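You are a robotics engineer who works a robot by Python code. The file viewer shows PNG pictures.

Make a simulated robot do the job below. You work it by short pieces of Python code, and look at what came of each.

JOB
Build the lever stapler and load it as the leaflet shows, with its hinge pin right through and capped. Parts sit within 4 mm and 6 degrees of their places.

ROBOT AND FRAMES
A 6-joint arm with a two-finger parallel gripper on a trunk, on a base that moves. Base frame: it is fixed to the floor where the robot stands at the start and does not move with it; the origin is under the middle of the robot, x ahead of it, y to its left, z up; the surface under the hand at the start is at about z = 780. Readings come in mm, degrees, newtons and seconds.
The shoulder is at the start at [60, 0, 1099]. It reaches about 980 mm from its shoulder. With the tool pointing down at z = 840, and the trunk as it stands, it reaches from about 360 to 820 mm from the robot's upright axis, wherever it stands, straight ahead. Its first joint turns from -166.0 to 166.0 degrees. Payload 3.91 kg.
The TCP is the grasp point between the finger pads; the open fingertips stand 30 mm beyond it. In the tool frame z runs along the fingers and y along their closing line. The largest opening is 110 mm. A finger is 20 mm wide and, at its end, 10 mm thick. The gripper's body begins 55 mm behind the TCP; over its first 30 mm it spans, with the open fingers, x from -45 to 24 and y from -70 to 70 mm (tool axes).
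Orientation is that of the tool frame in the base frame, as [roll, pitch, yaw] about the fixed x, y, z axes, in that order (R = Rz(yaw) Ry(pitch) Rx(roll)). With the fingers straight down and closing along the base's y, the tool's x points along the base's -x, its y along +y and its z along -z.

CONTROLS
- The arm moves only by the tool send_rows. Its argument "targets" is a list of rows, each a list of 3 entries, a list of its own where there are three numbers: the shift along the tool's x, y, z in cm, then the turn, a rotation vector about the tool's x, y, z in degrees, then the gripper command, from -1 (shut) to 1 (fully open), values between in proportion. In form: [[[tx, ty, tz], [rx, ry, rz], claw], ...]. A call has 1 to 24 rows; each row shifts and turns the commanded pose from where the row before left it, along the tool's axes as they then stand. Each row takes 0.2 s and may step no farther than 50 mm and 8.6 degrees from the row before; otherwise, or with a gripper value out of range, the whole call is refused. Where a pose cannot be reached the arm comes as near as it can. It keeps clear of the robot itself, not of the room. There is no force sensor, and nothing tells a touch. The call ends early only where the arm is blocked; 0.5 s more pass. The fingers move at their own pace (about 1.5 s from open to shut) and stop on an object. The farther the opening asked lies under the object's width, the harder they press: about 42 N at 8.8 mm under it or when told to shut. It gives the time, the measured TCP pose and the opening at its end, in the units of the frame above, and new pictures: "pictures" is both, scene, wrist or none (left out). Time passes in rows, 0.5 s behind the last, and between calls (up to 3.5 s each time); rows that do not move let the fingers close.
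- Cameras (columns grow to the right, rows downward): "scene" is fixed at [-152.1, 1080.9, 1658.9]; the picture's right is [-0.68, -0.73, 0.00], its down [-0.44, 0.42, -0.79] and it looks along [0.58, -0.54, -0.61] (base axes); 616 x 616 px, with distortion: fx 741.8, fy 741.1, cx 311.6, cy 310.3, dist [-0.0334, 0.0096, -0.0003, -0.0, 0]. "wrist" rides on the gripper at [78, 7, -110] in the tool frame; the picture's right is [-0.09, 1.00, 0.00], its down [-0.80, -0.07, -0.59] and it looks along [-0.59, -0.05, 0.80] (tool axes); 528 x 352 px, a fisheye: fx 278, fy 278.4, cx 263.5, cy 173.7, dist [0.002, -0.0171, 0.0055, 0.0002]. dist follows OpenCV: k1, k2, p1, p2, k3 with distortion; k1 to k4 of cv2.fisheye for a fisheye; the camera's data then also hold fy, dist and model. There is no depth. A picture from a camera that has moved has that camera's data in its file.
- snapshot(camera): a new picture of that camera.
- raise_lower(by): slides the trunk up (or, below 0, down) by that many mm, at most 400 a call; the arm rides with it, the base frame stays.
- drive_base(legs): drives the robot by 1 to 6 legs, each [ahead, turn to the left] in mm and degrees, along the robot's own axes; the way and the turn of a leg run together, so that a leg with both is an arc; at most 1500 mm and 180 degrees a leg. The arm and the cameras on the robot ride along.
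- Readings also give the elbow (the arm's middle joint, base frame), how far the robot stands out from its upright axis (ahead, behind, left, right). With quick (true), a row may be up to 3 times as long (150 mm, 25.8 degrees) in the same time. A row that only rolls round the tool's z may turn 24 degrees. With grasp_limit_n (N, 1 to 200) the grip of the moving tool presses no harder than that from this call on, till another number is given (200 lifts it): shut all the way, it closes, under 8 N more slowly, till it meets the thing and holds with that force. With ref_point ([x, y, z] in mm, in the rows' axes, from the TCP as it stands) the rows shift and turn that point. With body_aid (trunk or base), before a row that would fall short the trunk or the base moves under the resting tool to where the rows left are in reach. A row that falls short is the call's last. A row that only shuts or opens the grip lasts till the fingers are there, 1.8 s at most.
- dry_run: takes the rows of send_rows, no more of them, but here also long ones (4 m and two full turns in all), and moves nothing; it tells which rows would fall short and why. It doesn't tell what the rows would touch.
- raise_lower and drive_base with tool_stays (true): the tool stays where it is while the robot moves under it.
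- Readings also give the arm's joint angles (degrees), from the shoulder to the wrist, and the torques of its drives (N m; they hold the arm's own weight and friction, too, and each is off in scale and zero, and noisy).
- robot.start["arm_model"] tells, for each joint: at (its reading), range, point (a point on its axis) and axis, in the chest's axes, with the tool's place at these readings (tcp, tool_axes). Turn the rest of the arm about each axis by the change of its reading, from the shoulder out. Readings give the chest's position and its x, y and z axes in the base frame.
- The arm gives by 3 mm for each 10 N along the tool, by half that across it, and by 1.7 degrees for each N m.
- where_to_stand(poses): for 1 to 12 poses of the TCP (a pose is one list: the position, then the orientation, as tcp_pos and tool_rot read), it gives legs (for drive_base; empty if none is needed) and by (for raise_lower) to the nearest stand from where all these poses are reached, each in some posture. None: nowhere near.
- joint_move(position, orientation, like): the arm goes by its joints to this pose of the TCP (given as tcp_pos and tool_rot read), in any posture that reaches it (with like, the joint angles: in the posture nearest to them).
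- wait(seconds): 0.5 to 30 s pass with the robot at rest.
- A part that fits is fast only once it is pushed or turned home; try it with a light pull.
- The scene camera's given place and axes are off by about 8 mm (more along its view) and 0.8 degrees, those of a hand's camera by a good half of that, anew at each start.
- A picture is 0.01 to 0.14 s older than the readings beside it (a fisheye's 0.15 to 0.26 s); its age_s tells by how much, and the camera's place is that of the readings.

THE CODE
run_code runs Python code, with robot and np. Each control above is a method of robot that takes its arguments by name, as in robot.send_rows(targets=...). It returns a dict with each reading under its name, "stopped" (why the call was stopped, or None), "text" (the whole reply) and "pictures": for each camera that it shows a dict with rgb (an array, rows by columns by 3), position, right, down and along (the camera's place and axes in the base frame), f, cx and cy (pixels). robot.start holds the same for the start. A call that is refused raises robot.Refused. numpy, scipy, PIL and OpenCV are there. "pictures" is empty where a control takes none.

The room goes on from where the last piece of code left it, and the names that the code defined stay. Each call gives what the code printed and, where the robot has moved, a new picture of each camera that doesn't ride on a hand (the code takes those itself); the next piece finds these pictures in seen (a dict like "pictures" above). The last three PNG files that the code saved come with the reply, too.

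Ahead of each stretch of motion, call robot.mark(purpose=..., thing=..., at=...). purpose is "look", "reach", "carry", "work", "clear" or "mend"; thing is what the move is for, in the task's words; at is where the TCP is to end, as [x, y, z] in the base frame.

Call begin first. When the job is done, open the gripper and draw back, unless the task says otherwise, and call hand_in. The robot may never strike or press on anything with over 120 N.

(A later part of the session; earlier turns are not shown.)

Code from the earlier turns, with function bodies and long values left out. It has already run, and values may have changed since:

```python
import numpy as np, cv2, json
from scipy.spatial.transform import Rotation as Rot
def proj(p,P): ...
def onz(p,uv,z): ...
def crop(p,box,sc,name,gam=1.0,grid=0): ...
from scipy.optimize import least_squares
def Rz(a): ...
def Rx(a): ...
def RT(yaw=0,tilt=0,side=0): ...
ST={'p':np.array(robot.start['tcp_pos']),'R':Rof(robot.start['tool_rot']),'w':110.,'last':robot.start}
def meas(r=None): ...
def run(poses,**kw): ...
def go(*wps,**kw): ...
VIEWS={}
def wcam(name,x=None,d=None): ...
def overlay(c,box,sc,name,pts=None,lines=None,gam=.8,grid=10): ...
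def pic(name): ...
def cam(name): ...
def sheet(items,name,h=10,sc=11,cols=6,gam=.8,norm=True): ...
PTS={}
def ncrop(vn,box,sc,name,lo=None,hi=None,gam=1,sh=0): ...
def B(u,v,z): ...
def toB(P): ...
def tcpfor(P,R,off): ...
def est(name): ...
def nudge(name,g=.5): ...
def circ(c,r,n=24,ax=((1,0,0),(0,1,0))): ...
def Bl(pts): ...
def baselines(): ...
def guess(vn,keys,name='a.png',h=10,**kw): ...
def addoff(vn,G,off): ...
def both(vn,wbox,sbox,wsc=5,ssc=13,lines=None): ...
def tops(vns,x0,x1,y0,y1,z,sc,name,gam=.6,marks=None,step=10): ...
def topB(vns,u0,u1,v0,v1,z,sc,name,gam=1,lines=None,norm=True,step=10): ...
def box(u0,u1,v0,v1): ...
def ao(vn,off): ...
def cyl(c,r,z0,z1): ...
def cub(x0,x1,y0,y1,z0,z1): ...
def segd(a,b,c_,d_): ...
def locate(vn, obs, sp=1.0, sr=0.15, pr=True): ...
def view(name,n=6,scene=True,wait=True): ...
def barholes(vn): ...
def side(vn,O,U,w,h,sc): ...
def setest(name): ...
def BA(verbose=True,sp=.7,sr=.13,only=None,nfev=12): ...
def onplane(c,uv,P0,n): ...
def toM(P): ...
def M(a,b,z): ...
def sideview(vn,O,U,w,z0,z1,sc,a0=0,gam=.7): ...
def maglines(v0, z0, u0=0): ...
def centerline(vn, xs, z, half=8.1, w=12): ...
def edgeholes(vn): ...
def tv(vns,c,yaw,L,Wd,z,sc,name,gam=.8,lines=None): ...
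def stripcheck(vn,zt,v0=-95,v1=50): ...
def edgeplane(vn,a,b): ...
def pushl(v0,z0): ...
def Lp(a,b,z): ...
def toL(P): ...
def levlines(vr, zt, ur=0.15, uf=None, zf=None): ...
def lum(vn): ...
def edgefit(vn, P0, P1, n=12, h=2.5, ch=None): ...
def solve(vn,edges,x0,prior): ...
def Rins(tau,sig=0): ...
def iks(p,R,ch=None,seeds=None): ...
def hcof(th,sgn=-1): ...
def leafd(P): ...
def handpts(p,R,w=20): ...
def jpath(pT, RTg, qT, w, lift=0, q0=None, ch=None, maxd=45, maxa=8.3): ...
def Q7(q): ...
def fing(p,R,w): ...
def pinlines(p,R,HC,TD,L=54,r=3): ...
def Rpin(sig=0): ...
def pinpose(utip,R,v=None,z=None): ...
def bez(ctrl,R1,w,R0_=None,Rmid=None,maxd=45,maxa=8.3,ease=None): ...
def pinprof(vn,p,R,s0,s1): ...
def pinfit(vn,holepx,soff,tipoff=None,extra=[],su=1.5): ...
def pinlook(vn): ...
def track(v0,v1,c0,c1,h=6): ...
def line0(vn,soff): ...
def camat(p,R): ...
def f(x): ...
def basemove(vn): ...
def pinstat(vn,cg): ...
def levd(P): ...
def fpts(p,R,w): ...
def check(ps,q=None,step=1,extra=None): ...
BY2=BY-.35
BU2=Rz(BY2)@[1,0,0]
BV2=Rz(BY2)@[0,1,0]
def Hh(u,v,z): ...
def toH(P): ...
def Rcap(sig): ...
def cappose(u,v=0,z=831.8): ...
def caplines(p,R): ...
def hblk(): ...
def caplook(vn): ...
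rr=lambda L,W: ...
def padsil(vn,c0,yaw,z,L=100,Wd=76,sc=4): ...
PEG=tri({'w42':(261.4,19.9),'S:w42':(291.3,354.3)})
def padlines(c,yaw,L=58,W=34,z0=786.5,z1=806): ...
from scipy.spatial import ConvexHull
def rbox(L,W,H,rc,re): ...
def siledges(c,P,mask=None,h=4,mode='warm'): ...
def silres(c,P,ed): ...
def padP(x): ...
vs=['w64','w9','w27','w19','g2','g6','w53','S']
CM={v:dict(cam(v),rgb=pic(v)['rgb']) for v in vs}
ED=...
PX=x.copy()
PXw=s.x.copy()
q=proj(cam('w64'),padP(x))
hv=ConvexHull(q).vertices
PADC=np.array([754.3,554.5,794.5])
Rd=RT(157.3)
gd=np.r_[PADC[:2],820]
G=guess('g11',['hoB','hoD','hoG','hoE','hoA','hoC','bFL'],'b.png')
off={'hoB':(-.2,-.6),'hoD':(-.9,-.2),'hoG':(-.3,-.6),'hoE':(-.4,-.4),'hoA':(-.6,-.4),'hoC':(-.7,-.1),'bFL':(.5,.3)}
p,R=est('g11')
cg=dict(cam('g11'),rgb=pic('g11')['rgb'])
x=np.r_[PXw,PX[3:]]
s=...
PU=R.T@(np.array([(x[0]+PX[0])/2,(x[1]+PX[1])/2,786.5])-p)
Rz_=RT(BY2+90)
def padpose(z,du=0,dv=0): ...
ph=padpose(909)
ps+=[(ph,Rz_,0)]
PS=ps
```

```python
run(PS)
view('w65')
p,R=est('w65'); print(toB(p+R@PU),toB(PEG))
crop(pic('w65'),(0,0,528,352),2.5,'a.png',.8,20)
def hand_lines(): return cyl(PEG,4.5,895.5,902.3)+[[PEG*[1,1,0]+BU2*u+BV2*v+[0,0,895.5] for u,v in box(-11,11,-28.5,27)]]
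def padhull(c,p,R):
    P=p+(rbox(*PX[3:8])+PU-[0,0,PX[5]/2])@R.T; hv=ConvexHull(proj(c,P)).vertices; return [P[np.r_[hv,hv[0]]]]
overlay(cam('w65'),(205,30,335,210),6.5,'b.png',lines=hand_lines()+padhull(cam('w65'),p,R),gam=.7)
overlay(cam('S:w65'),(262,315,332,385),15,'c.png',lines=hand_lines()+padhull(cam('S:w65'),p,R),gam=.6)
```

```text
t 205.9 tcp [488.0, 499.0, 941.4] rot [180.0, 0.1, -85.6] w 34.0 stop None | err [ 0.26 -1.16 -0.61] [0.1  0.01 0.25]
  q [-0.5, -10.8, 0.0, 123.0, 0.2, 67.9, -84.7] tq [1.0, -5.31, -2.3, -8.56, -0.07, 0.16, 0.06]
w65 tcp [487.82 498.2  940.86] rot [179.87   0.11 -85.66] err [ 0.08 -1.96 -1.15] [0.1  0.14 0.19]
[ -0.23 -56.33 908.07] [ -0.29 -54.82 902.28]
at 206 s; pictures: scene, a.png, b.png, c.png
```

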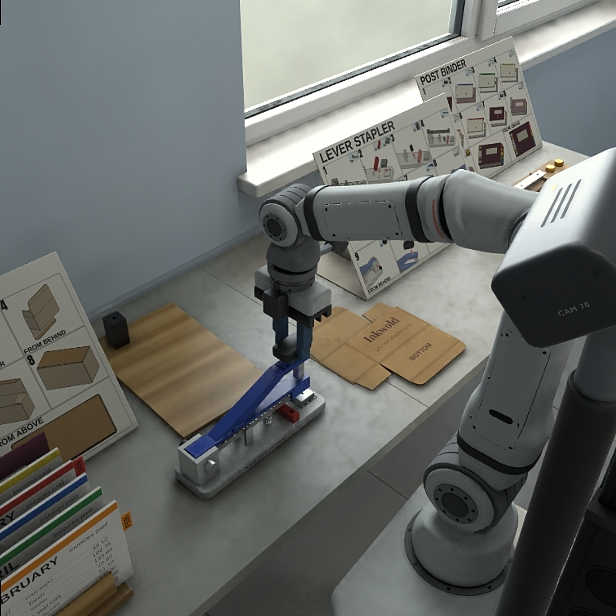

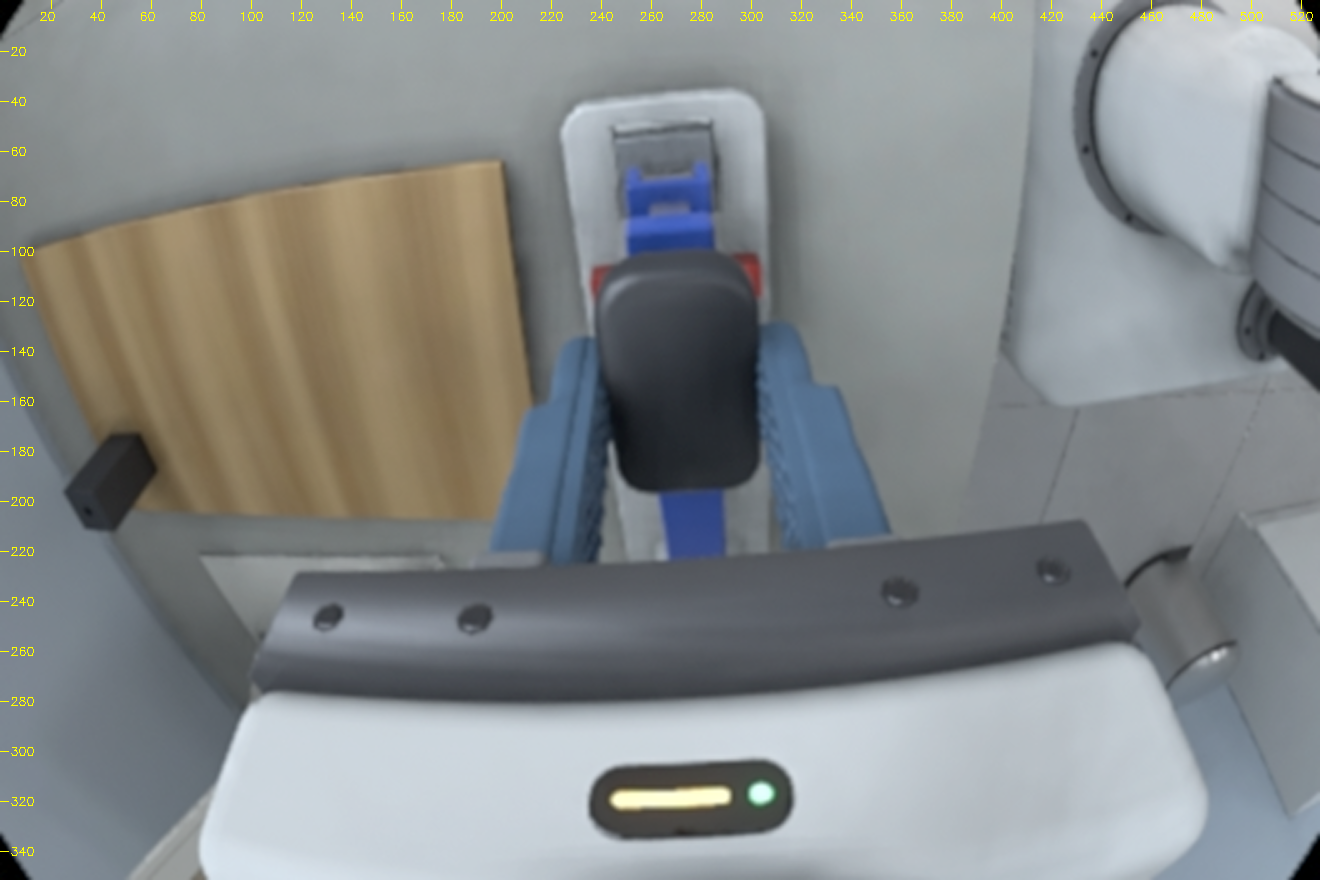

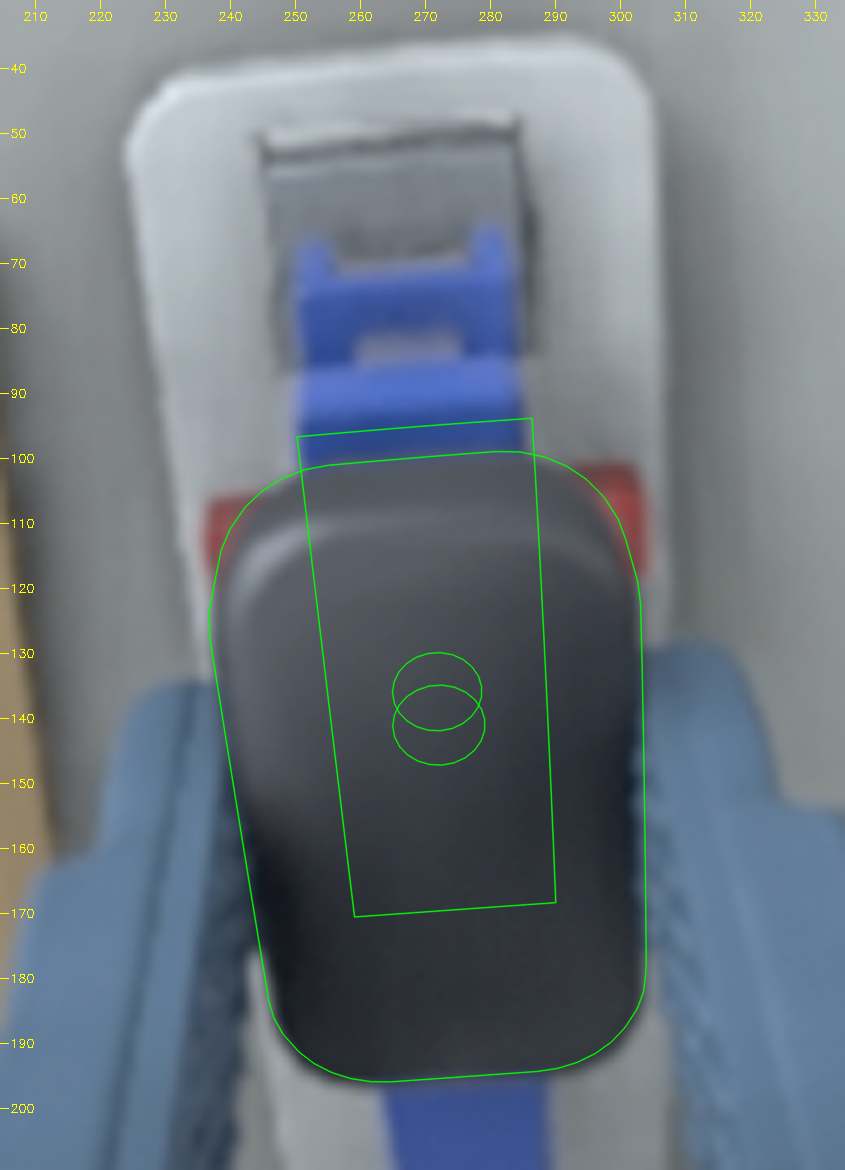

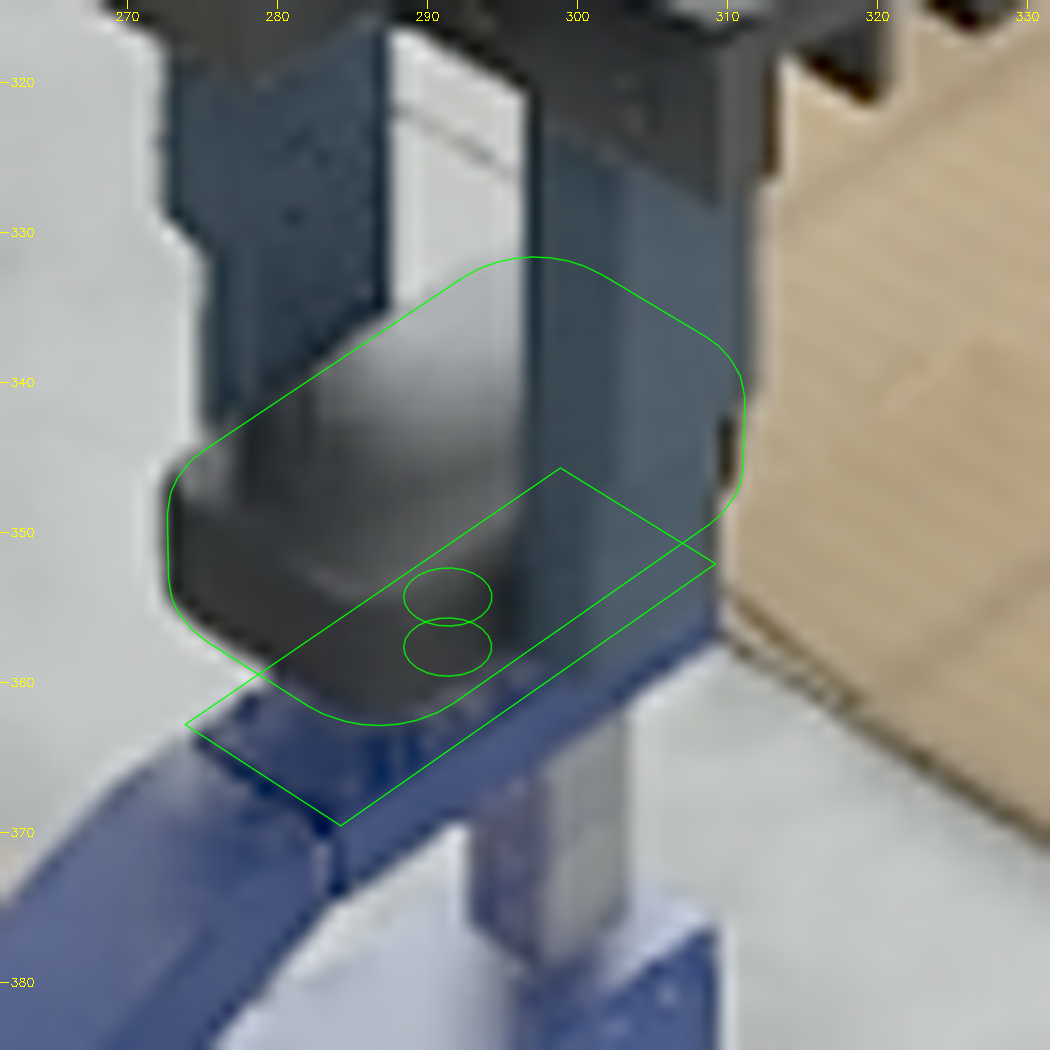

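```python
PTS['hole']=np.array([818.2,619.3,842.9])
G=guess('w65',['bNR','bFR','hoA','hoB','hoC','hoD','hole','bxf'],'a.png',cols=4)
sheet([('w65','L',(250.3,94)),('w65','R',(285.3,91.5)),('S:w64','FN',(309.3,352)),('S:w64','FF',(299.3,345.6)),('S:w64','peg',(291.4,354.2)),('S:w64','seamN',(283.7,369.5)),('S:w64','seamF',(274.2,363.3))],'b.png',h=8,sc=14,cols=4)
```

```text
at 206 s; pictures: a.png, b.png
```

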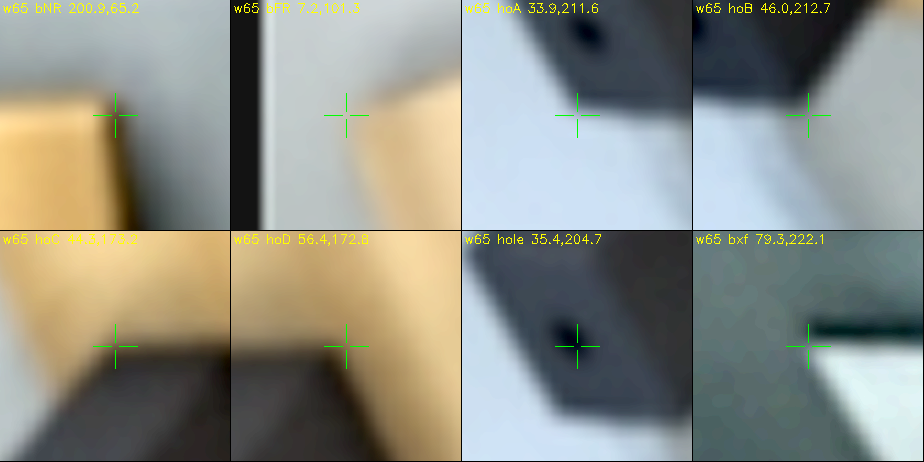

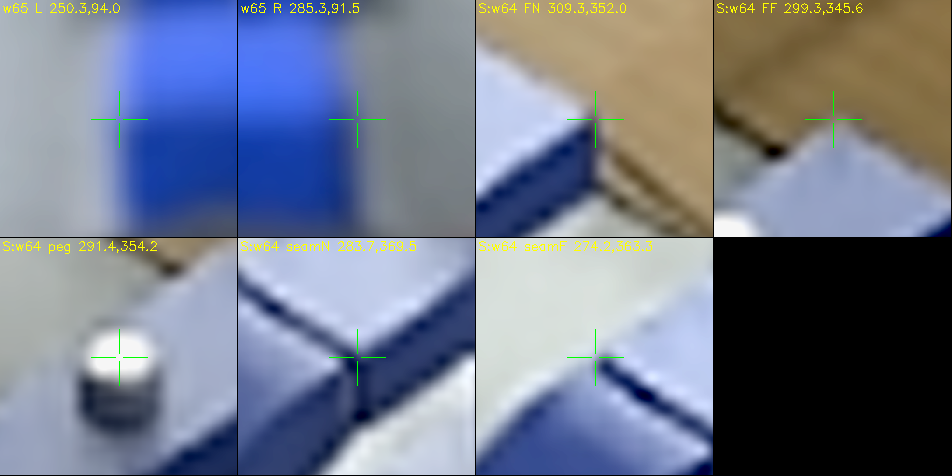

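```python
FN=onz(cam('S'),(309.4,351.5),895.8)[0]; FF=onz(cam('S'),(299.5,345.5),895.8)[0]; print(toB(FN),toB(FF),toB(onz(cam('S'),[(283.7,369.5),(274.3,363.5)],895.8)))
off={'bNR':(-.9,-1.3),'bFR':(.3,-.2),'hoA':(-.2,-.6),'hoB':(-.6,-.8),'hoC':(-.1,-.1),'hoD':(-.7,0),'hole':(-.6,-.8),'bxf':(-.2,-.5)}
obs=[(k,(G[k][0]+o_[0],G[k][1]+o_[1])) for k,o_ in off.items()]
locate('w65',obs,sp=1.2); p,R=est('w65'); print('pad',toB(p+R@PU),toB(onz(cam('w65'),[(250.2,94),(285,91.5)],895.8)))
locate('w65',obs+[((FN+FF)/2,(267.6,92.7))],sp=1.2); p,R=est('w65'); print('pad',toB(p+R@PU),toB(onz(cam('w65'),[(250.2,94),(285,91.5)],895.8)))
print('peg',toB(onz(cam('S'),(291.4,354.1),902.3)),toB(PEG))
```

```text
[-10.98 -84.22 895.8 ] [  9.91 -84.15 895.8 ] [[-10.69 -27.07 895.8 ]
 [  9.04 -27.   895.8 ]]
w65 d [-0.87  1.1   0.48 -0.04 -0.01 -0.07] res [ 0.   0.3 -0.5 -0.2 -0.2  0.1  0.3  0.3 -0.2 -0.3  0.4 -0.5  0.3  0.2 -0.1  0.1] tcp B [ -0.98 -55.6  941.56] ST B [ -0.29 -55.19 942.01]
pad [ -1.01 -55.19 908.55] [[  9.54 -83.95 895.8 ]
 [-11.55 -83.62 895.8 ]]
w65 d [-0.49  0.84  0.22  0.02  0.01 -0.02] res [ 0.3  0.4 -0.5 -0.3 -0.2  0.1  0.3  0.3 -0.2 -0.4  0.4 -0.5  0.3  0.3 -0.1  0.1 -0.2 -0.1] tcp B [ -0.62 -55.88 941.3 ] ST B [ -0.29 -55.19 942.01]
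pad [ -0.66 -55.44 908.29] [[  9.89 -84.29 895.8 ]
 [-11.16 -83.98 895.8 ]]
peg [[ -0.02 -55.19 902.3 ]] [ -0.29 -54.82 902.28]
at 206 s; pictures: none, as the robot has not moved
```

```python
go((padpose(903,.3,.1),Rz_,None,3),(padpose(896.3,.3,.1),Rz_,None,1.7))
def padlook(vn):
    view(vn); p,R=est(vn); print('pad by readings',toB(p+R@PU),ST['last']['joint torques'])
    for c in[(306,383),(293,395),(308.5,356),(268,372)]:
        c=np.array(c,float); print(c,(track('S:w65','S:'+vn,c,c,4)-c).round(2),end=' ')
    overlay(cam(vn),(205,30,335,210),6.5,'b.png',lines=hand_lines()[2:]+padhull(cam(vn),p,R),gam=.7)
    overlay(cam('S:'+vn),(255,325,335,425),11,'c.png',lines=hand_lines()[2:],gam=.6)
padlook('w66')
```

```text
t 208.0 tcp [487.7, 498.2, 933.5] rot [-179.8, 0.1, -85.7] w 34.0 stop None | err [-0.33 -2.08  4.19] [ 0.11 -0.19  0.15]
  q [-0.4, -10.4, 0.0, 124.0, 0.1, 66.3, -84.8] tq [0.55, -2.38, -2.46, -4.81, 0.33, 0.12, 0.05]
w66 tcp [487.61 498.86 930.4 ] rot [179.83   0.14 -85.64] err [-0.42 -1.42  1.09] [0.13 0.18 0.21]
pad by readings [ -0.56 -56.18 898.69] [0.57, -3.89, -2.26, -7.75, -0.47, 0.18, 0.13]
[306. 383.] [-0.05  0.41] [293. 395.] [-0.2   0.27] [308.5 356. ] [0.39 0.45] [268. 372.] [0.14 0.23]
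at 209 s; pictures: scene, b.png, c.png
```

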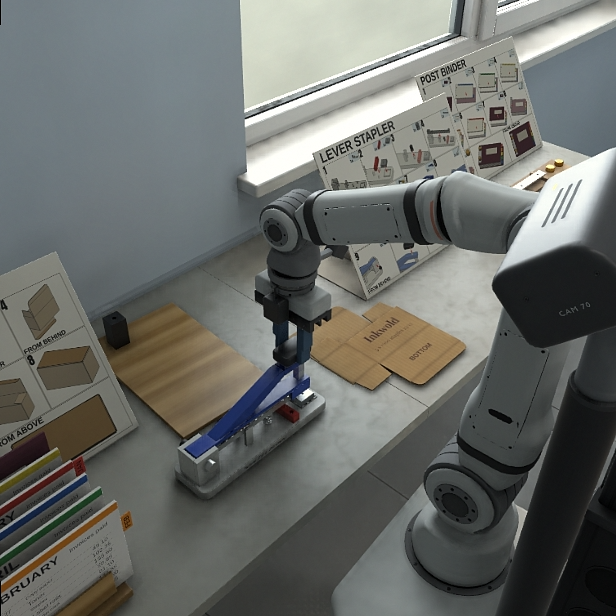

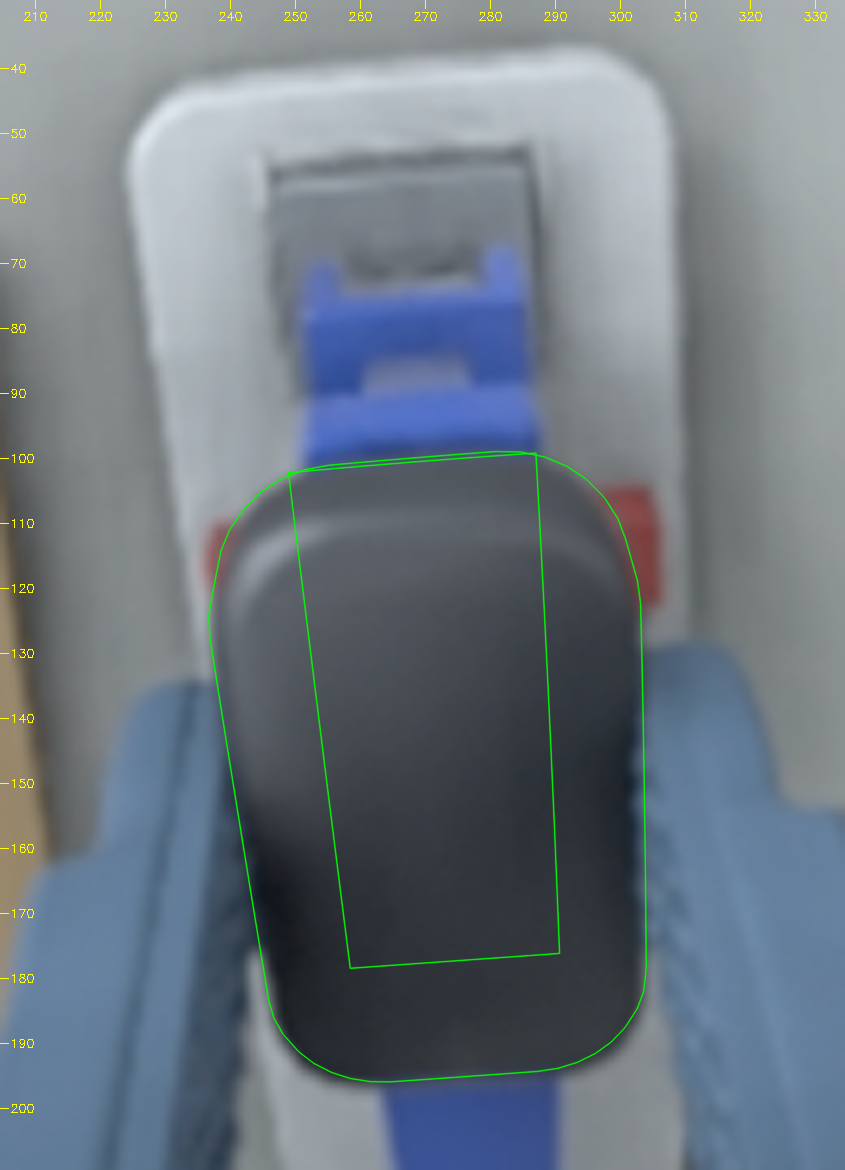

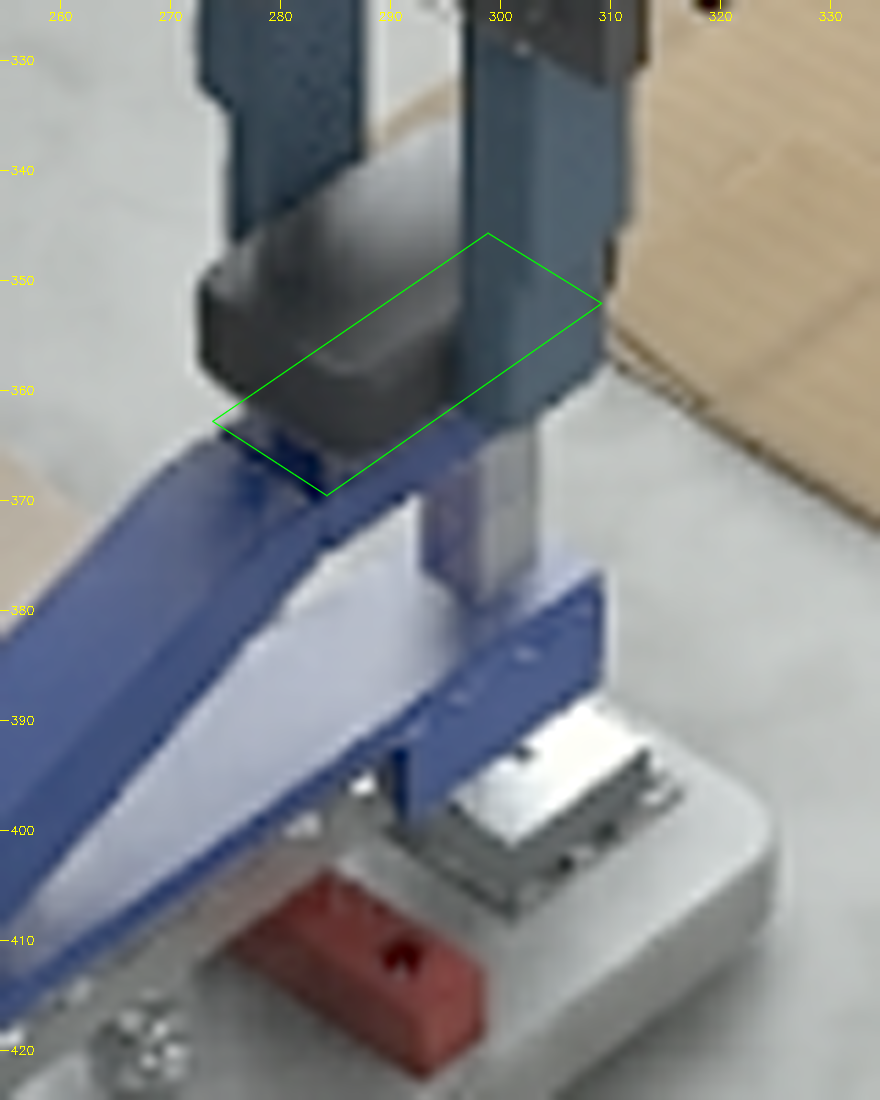

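```python
print(meas()[0], ST['last']['tcp_pos'], VIEWS['w66']['tp'])
O65={k:uv for k,uv in obs}
def reloc(vn,ref='w65',keys=('bNR','hoA','hoB','hoC','hoD','hole','bxf')):
    VIEWS[vn]['d']=np.zeros(6); c=cam(vn); ob=[]
    for k in keys:
        uv0=np.array(O65[k]); uv=proj(c,PTS[k])[0]+(uv0-proj(wcam(ref,None,np.zeros(6)),PTS[k])[0]); t=track(ref,vn,uv0,uv,5)
        if np.linalg.norm(t-uv)<5: ob.append((k,t))
    # base front corners, placed by the reference view
    for uv0,z in(((229,46),796.5),((300,40),796.5),((246,53),806),((284,50),806)):
        P=onz(cam(ref),uv0,z)[0]; t=track(ref,vn,np.array(uv0,float),proj(c,P)[0],6); ob.append((P,t))
    locate(vn,ob,sp=1.5); p,R=est(vn); print('pad',toB(p+R@PU)); return p,R
p,R=reloc('w66')
for c in[(276,354),(274,325),(303,331),(290,322)]:
    c=np.array(c,float); print(c,(track('S:w65','S:w66',c,c+[0,4],4)-c).round(2))
p5,R5=est('w65'); print('model shift',proj(cam('S'),p+R@[-30,0,25])-proj(cam('S'),p5+R5@[-30,0,25]))
sheet([('w66','L',(251.5,97.5)),('w66','R',(287.5,95))],'a.png',h=10,sc=14,cols=2)
for z in(894.5,895,895.5): print(toB(onz(cam('w66'),[(251.3,98.3),(287.6,95.7)],z)))
ncrop('S:w66',(265,335,315,385),20,'c.png',gam=.7,sh=.4)
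ncrop('S:w65',(265,335,315,385),20,'b.png',gam=.7,sh=.4)
```

```text
[487.6 498.5 933. ] [487.6, 498.5, 933.0] [487.61 498.68 931.7 ]
w66 d [ 0.72 -0.27  1.6   0.06 -0.09  0.06] res [ 0.2 -0.5 -0.3  0.1 -0.1  0.7 -0.1 -0.5  0.4 -0.7  0.   0.2  0.2  0.5  0.1  0.1  0.1  0.5 -0.8  0.4  0.2 -0.6] tcp B [  0.16 -56.98 933.3 ] ST B [  0.01 -55.09 929.31]
pad [  0.19 -56.48 900.29]
[276. 354.] [0.22 3.64]
[274. 325.] [0.22 3.6 ]
[303. 331.] [0.  4.4]
[290. 322.] [0.23 4.43]
model shift [[0.15 3.39]]
[[  9.87 -84.97 894.5 ]
 [-11.31 -84.72 894.5 ]]
[[  9.83 -85.16 895.  ]
 [-11.29 -84.91 895.  ]]
[[  9.79 -85.35 895.5 ]
 [-11.26 -85.1  895.5 ]]
at 209 s; pictures: a.png, c.png, b.png
```

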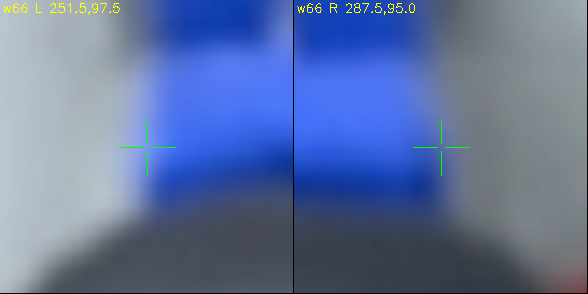

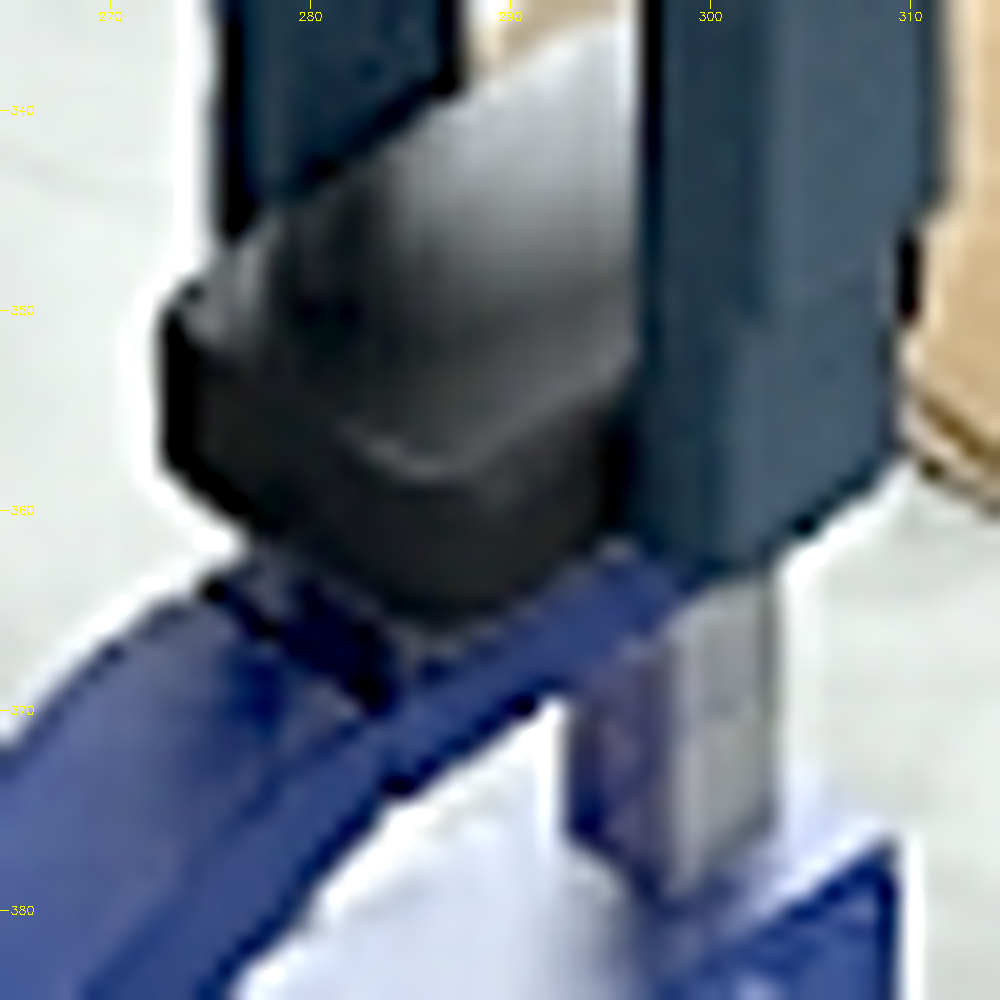

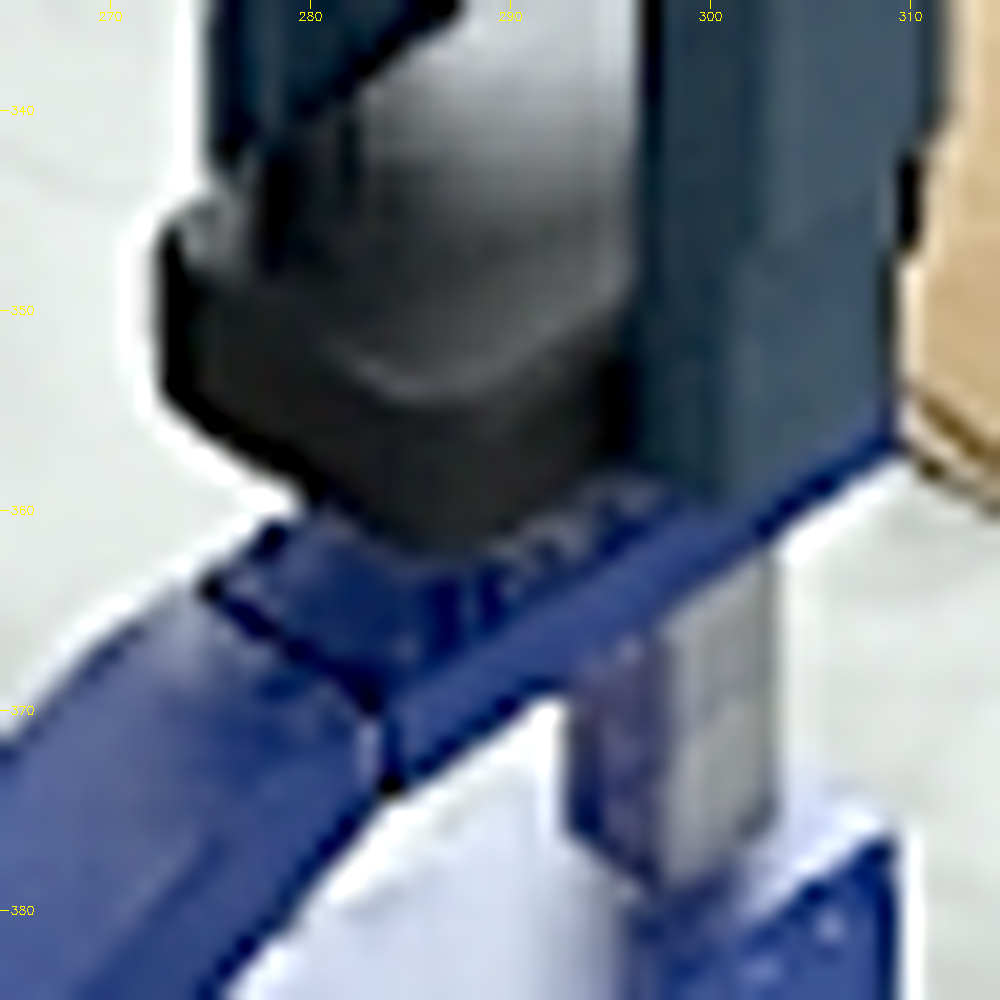

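```python
go((padpose(899.3,-.4,1.0),Rz_,None,3),(padpose(899,-.7,1.4),Rz_,None,3),(None,None,None),(padpose(897.3,-.7,1.4),Rz_,None,1))
padlook('w67'); p,R=reloc('w67')
c=np.array([276,354.]); print((track('S:w65','S:w67',c,c+[0,5],4)-c).round(2))
```

```text
t 209.9 tcp [487.4, 500.4, 931.2] rot [179.9, 0.3, -85.6] w 34.0 stop None | err [ 0.46 -1.1   0.89] [0.29 0.12 0.25]
  q [-0.6, -10.4, 0.0, 124.2, 0.2, 66.1, -84.6] tq [0.74, -5.39, -2.35, -8.76, -0.12, 0.21, 0.11]
w67 tcp [487.65 499.26 930.54] rot [179.87   0.09 -85.75] err [ 0.71 -2.24  0.23] [0.08 0.14 0.1 ]
pad by readings [ -0.64 -55.01 897.86] [0.53, -6.0, -2.29, -8.66, -0.12, 0.26, 0.09]
[306. 383.] [0.08 0.11] [293. 395.] [ 0.32 -0.07] [308.5 356. ] [1.17 0.84] [268. 372.] [0.13 0.31] w67 d [-0.09  0.3  -0.05 -0.02 -0.04 -0.  ] res [ 0.3 -0.5 -0.2  0.1  0.2  0.6 -0.2 -0.3  0.5 -0.5  0.   0.2 -0.1 -0.1 -0.3  0.1  0.3  0.4  0.2  0.3 -0.6 -0.3] tcp B [ -0.65 -55.19 930.82] ST B [ -0.98 -53.78 930.31]
pad [ -0.69 -54.72 897.81]
[-0.34  5.02]
at 210 s; pictures: scene, b.png, c.png
```

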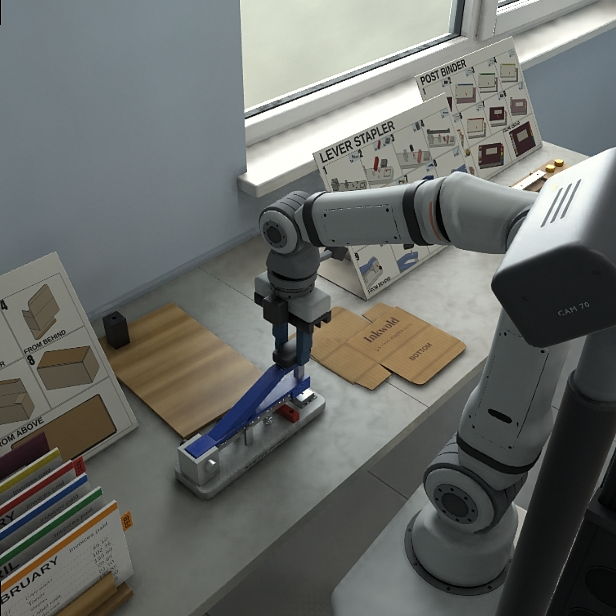

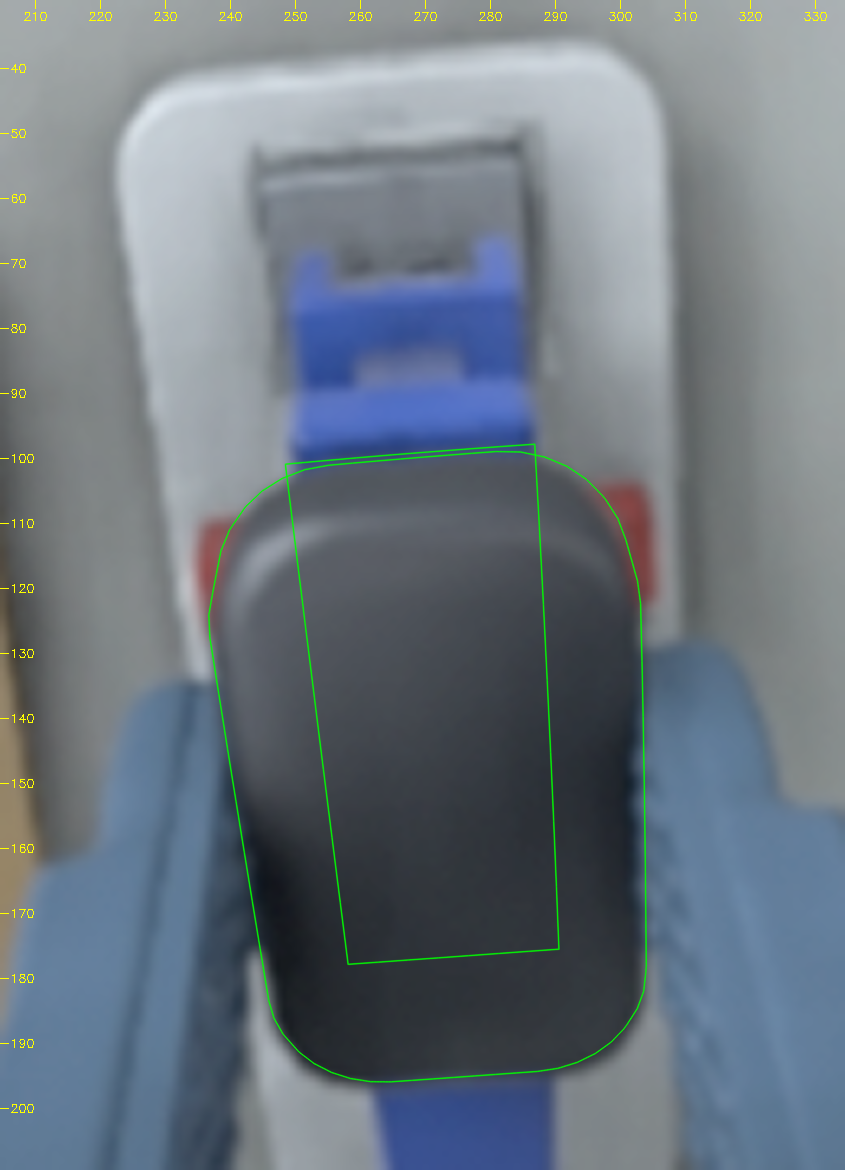

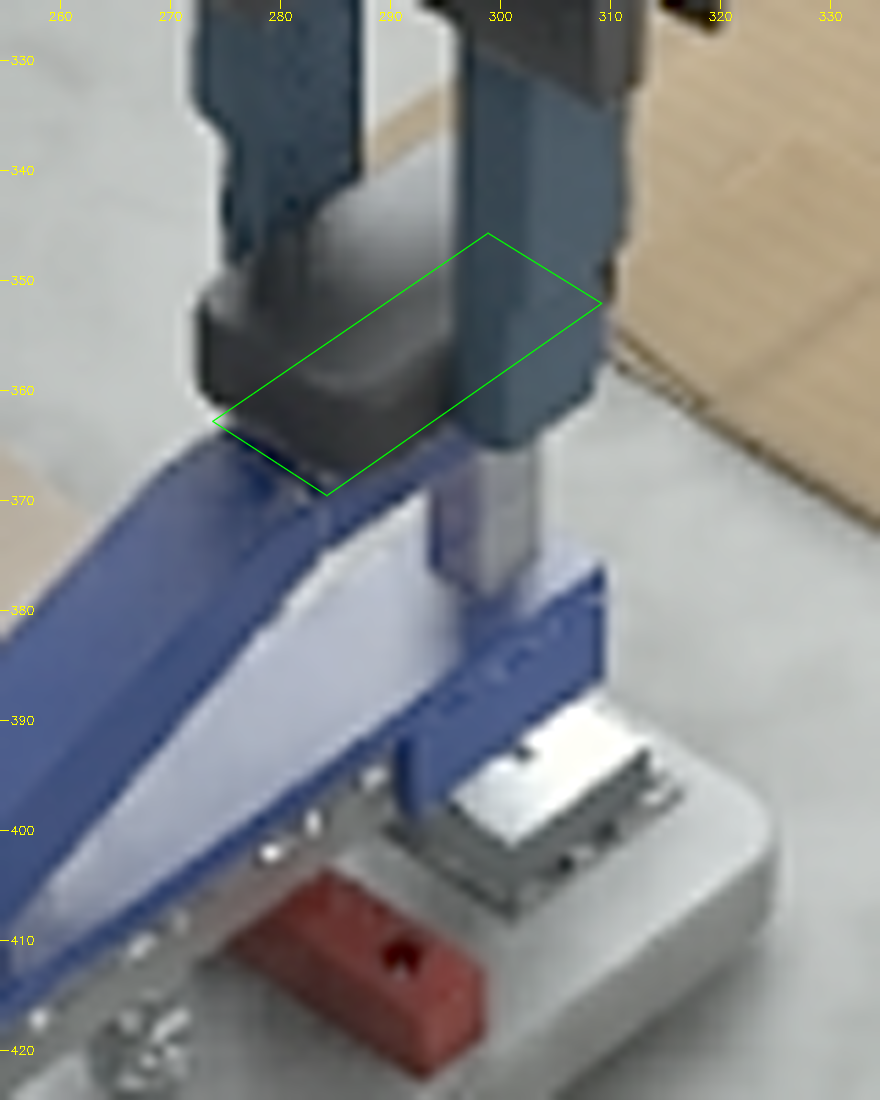

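```python
robot.mark(purpose='work',thing='pad',at=[float(t) for t in padpose(894.5,-.5,.5)])
go((padpose(890.5,-.6,1.1),Rz_,None,1.7))
padlook('w68'); p,R=reloc('w68')
c=np.array([276,354.]); print((track('S:w65','S:w68',c,c+[0,6.5],4)-c).round(2))
```

```text
t 211.6 tcp [487.2, 499.3, 926.2] rot [-179.7, 0.3, -85.6] w 34.0 stop None | err [ 0.14 -1.91  2.69] [ 0.32 -0.28  0.25]
  q [-0.6, -10.3, 0.0, 124.9, 0.2, 65.0, -84.6] tq [0.21, -2.84, -2.39, -4.77, 0.3, 0.47, 0.03]
w68 tcp [487.8  498.35 925.6 ] rot [-179.67    0.31  -85.82] err [ 0.74 -2.86  2.09] [ 0.34 -0.31  0.03]
pad by readings [ -0.53 -55.97 892.84] [-0.21, -2.92, -2.26, -5.51, 0.16, 0.61, 0.07]
[306. 383.] [0.16 0.54] [293. 395.] [0.59 0.35] [308.5 356. ] [1.28 0.78] [268. 372.] [0.66 0.  ] w68 d [-0.48  0.55  0.66  0.   -0.06  0.01] res [ 0.  -0.2 -0.1  0.1 -0.1  0.8 -0.1 -0.6  0.2 -0.8  0.1  0.4  0.1  0.2  0.1 -0.4 -0.1  0.5  0.1  0.7 -0.1 -0.6] tcp B [ -1.13 -55.96 926.51] ST B [ -0.88 -54.09 923.51]
pad [ -0.93 -55.38 893.5 ]
[-0.28  6.23]
at 212 s; pictures: scene, b.png, c.png
```

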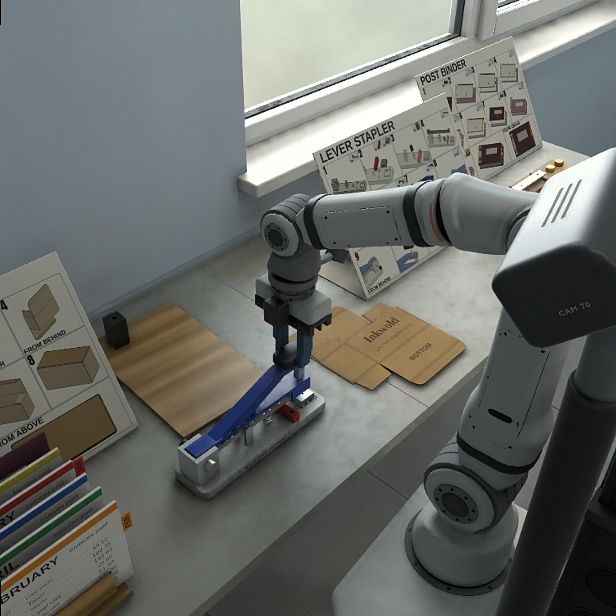

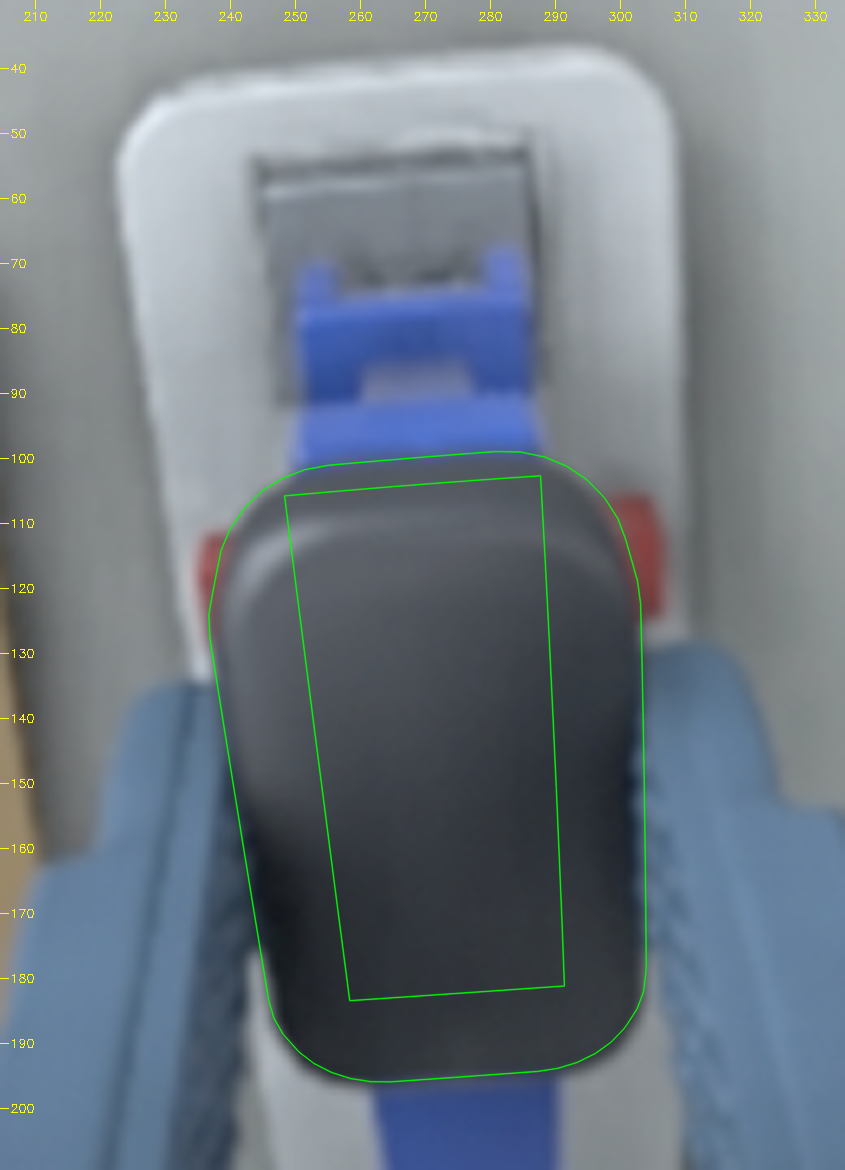

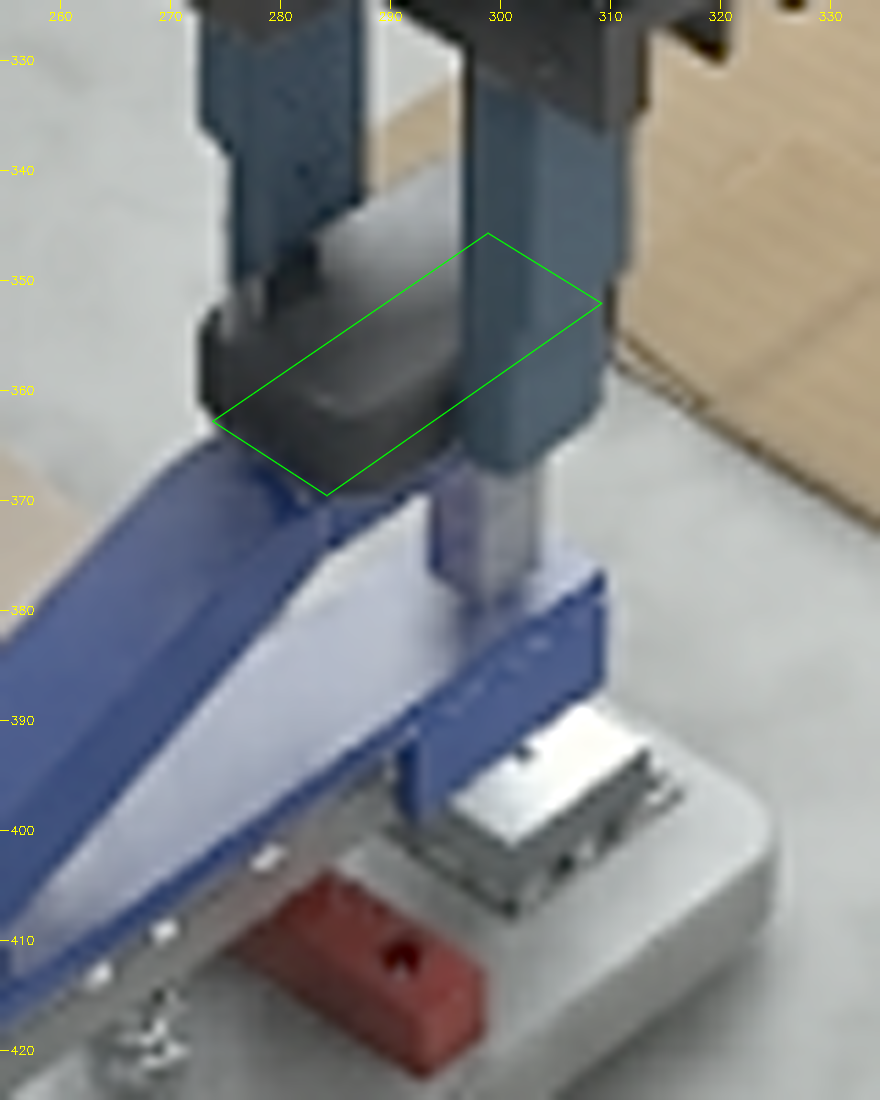

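```python
go((padpose(898.5,-.6,1.1),Rz_,None,2.7))
padlook('w69'); p,R=reloc('w69')
c=np.array([276,354.]); print((track('S:w65','S:w69',c,c+[0,4.5],4)-c).round(2))
for vn in('w67','w68','w69'): print(vn,np.round(lum(vn)[84:103,264:272,2].mean(1)).astype(int))
```

```text
t 213.0 tcp [487.0, 500.5, 928.8] rot [-179.9, -0.4, -85.5] w 34.0 stop None | err [-0.06 -0.71 -2.71] [-0.39 -0.13  0.35]
  q [-0.9, -10.4, 0.0, 124.5, -0.3, 65.9, -84.0] tq [1.75, -7.78, -2.4, -9.83, -0.7, 0.53, 0.11]
w69 tcp [486.43 499.07 927.98] rot [179.97  -0.33 -85.77] err [-0.63 -2.14 -3.53] [-0.33  0.01  0.08]
pad by readings [ -1.32 -55.32 895.38] [1.86, -7.55, -2.54, -10.03, -0.57, 0.55, 0.04]
[306. 383.] [ 1.03 -1.13] [293. 395.] [ 0.32 -0.22] [308.5 356. ] [1.28 0.87] [268. 372.] [-0.08 -0.19] w69 d [ 0.15  0.62  0.76  0.01 -0.05 -0.1 ] res [ 0.1 -0.2 -0.2  0.2 -0.1  0.8  0.  -0.6  0.2 -0.8  0.   0.3 -0.   0.   0.1 -0.5  0.3  0.8  0.   0.6 -0.6 -0.6] tcp B [ -1.14 -54.88 929.16] ST B [ -0.88 -54.09 931.51]
pad [ -1.1  -54.71 896.14]
[-0.35  5.24]
w67 [114 119 126 134 146 158 167 174 176 177 173 162 143 120 102  90  80  72  65]
w68 [116 114 115 118 124 132 144 157 168 176 182 184 186 181 165 137 105  81  68]
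w69 [115 114 113 116 121 129 140 153 163 171 177 179 180 174 158 131 101  78  66]
at 214 s; pictures: scene, b.png, c.png
```

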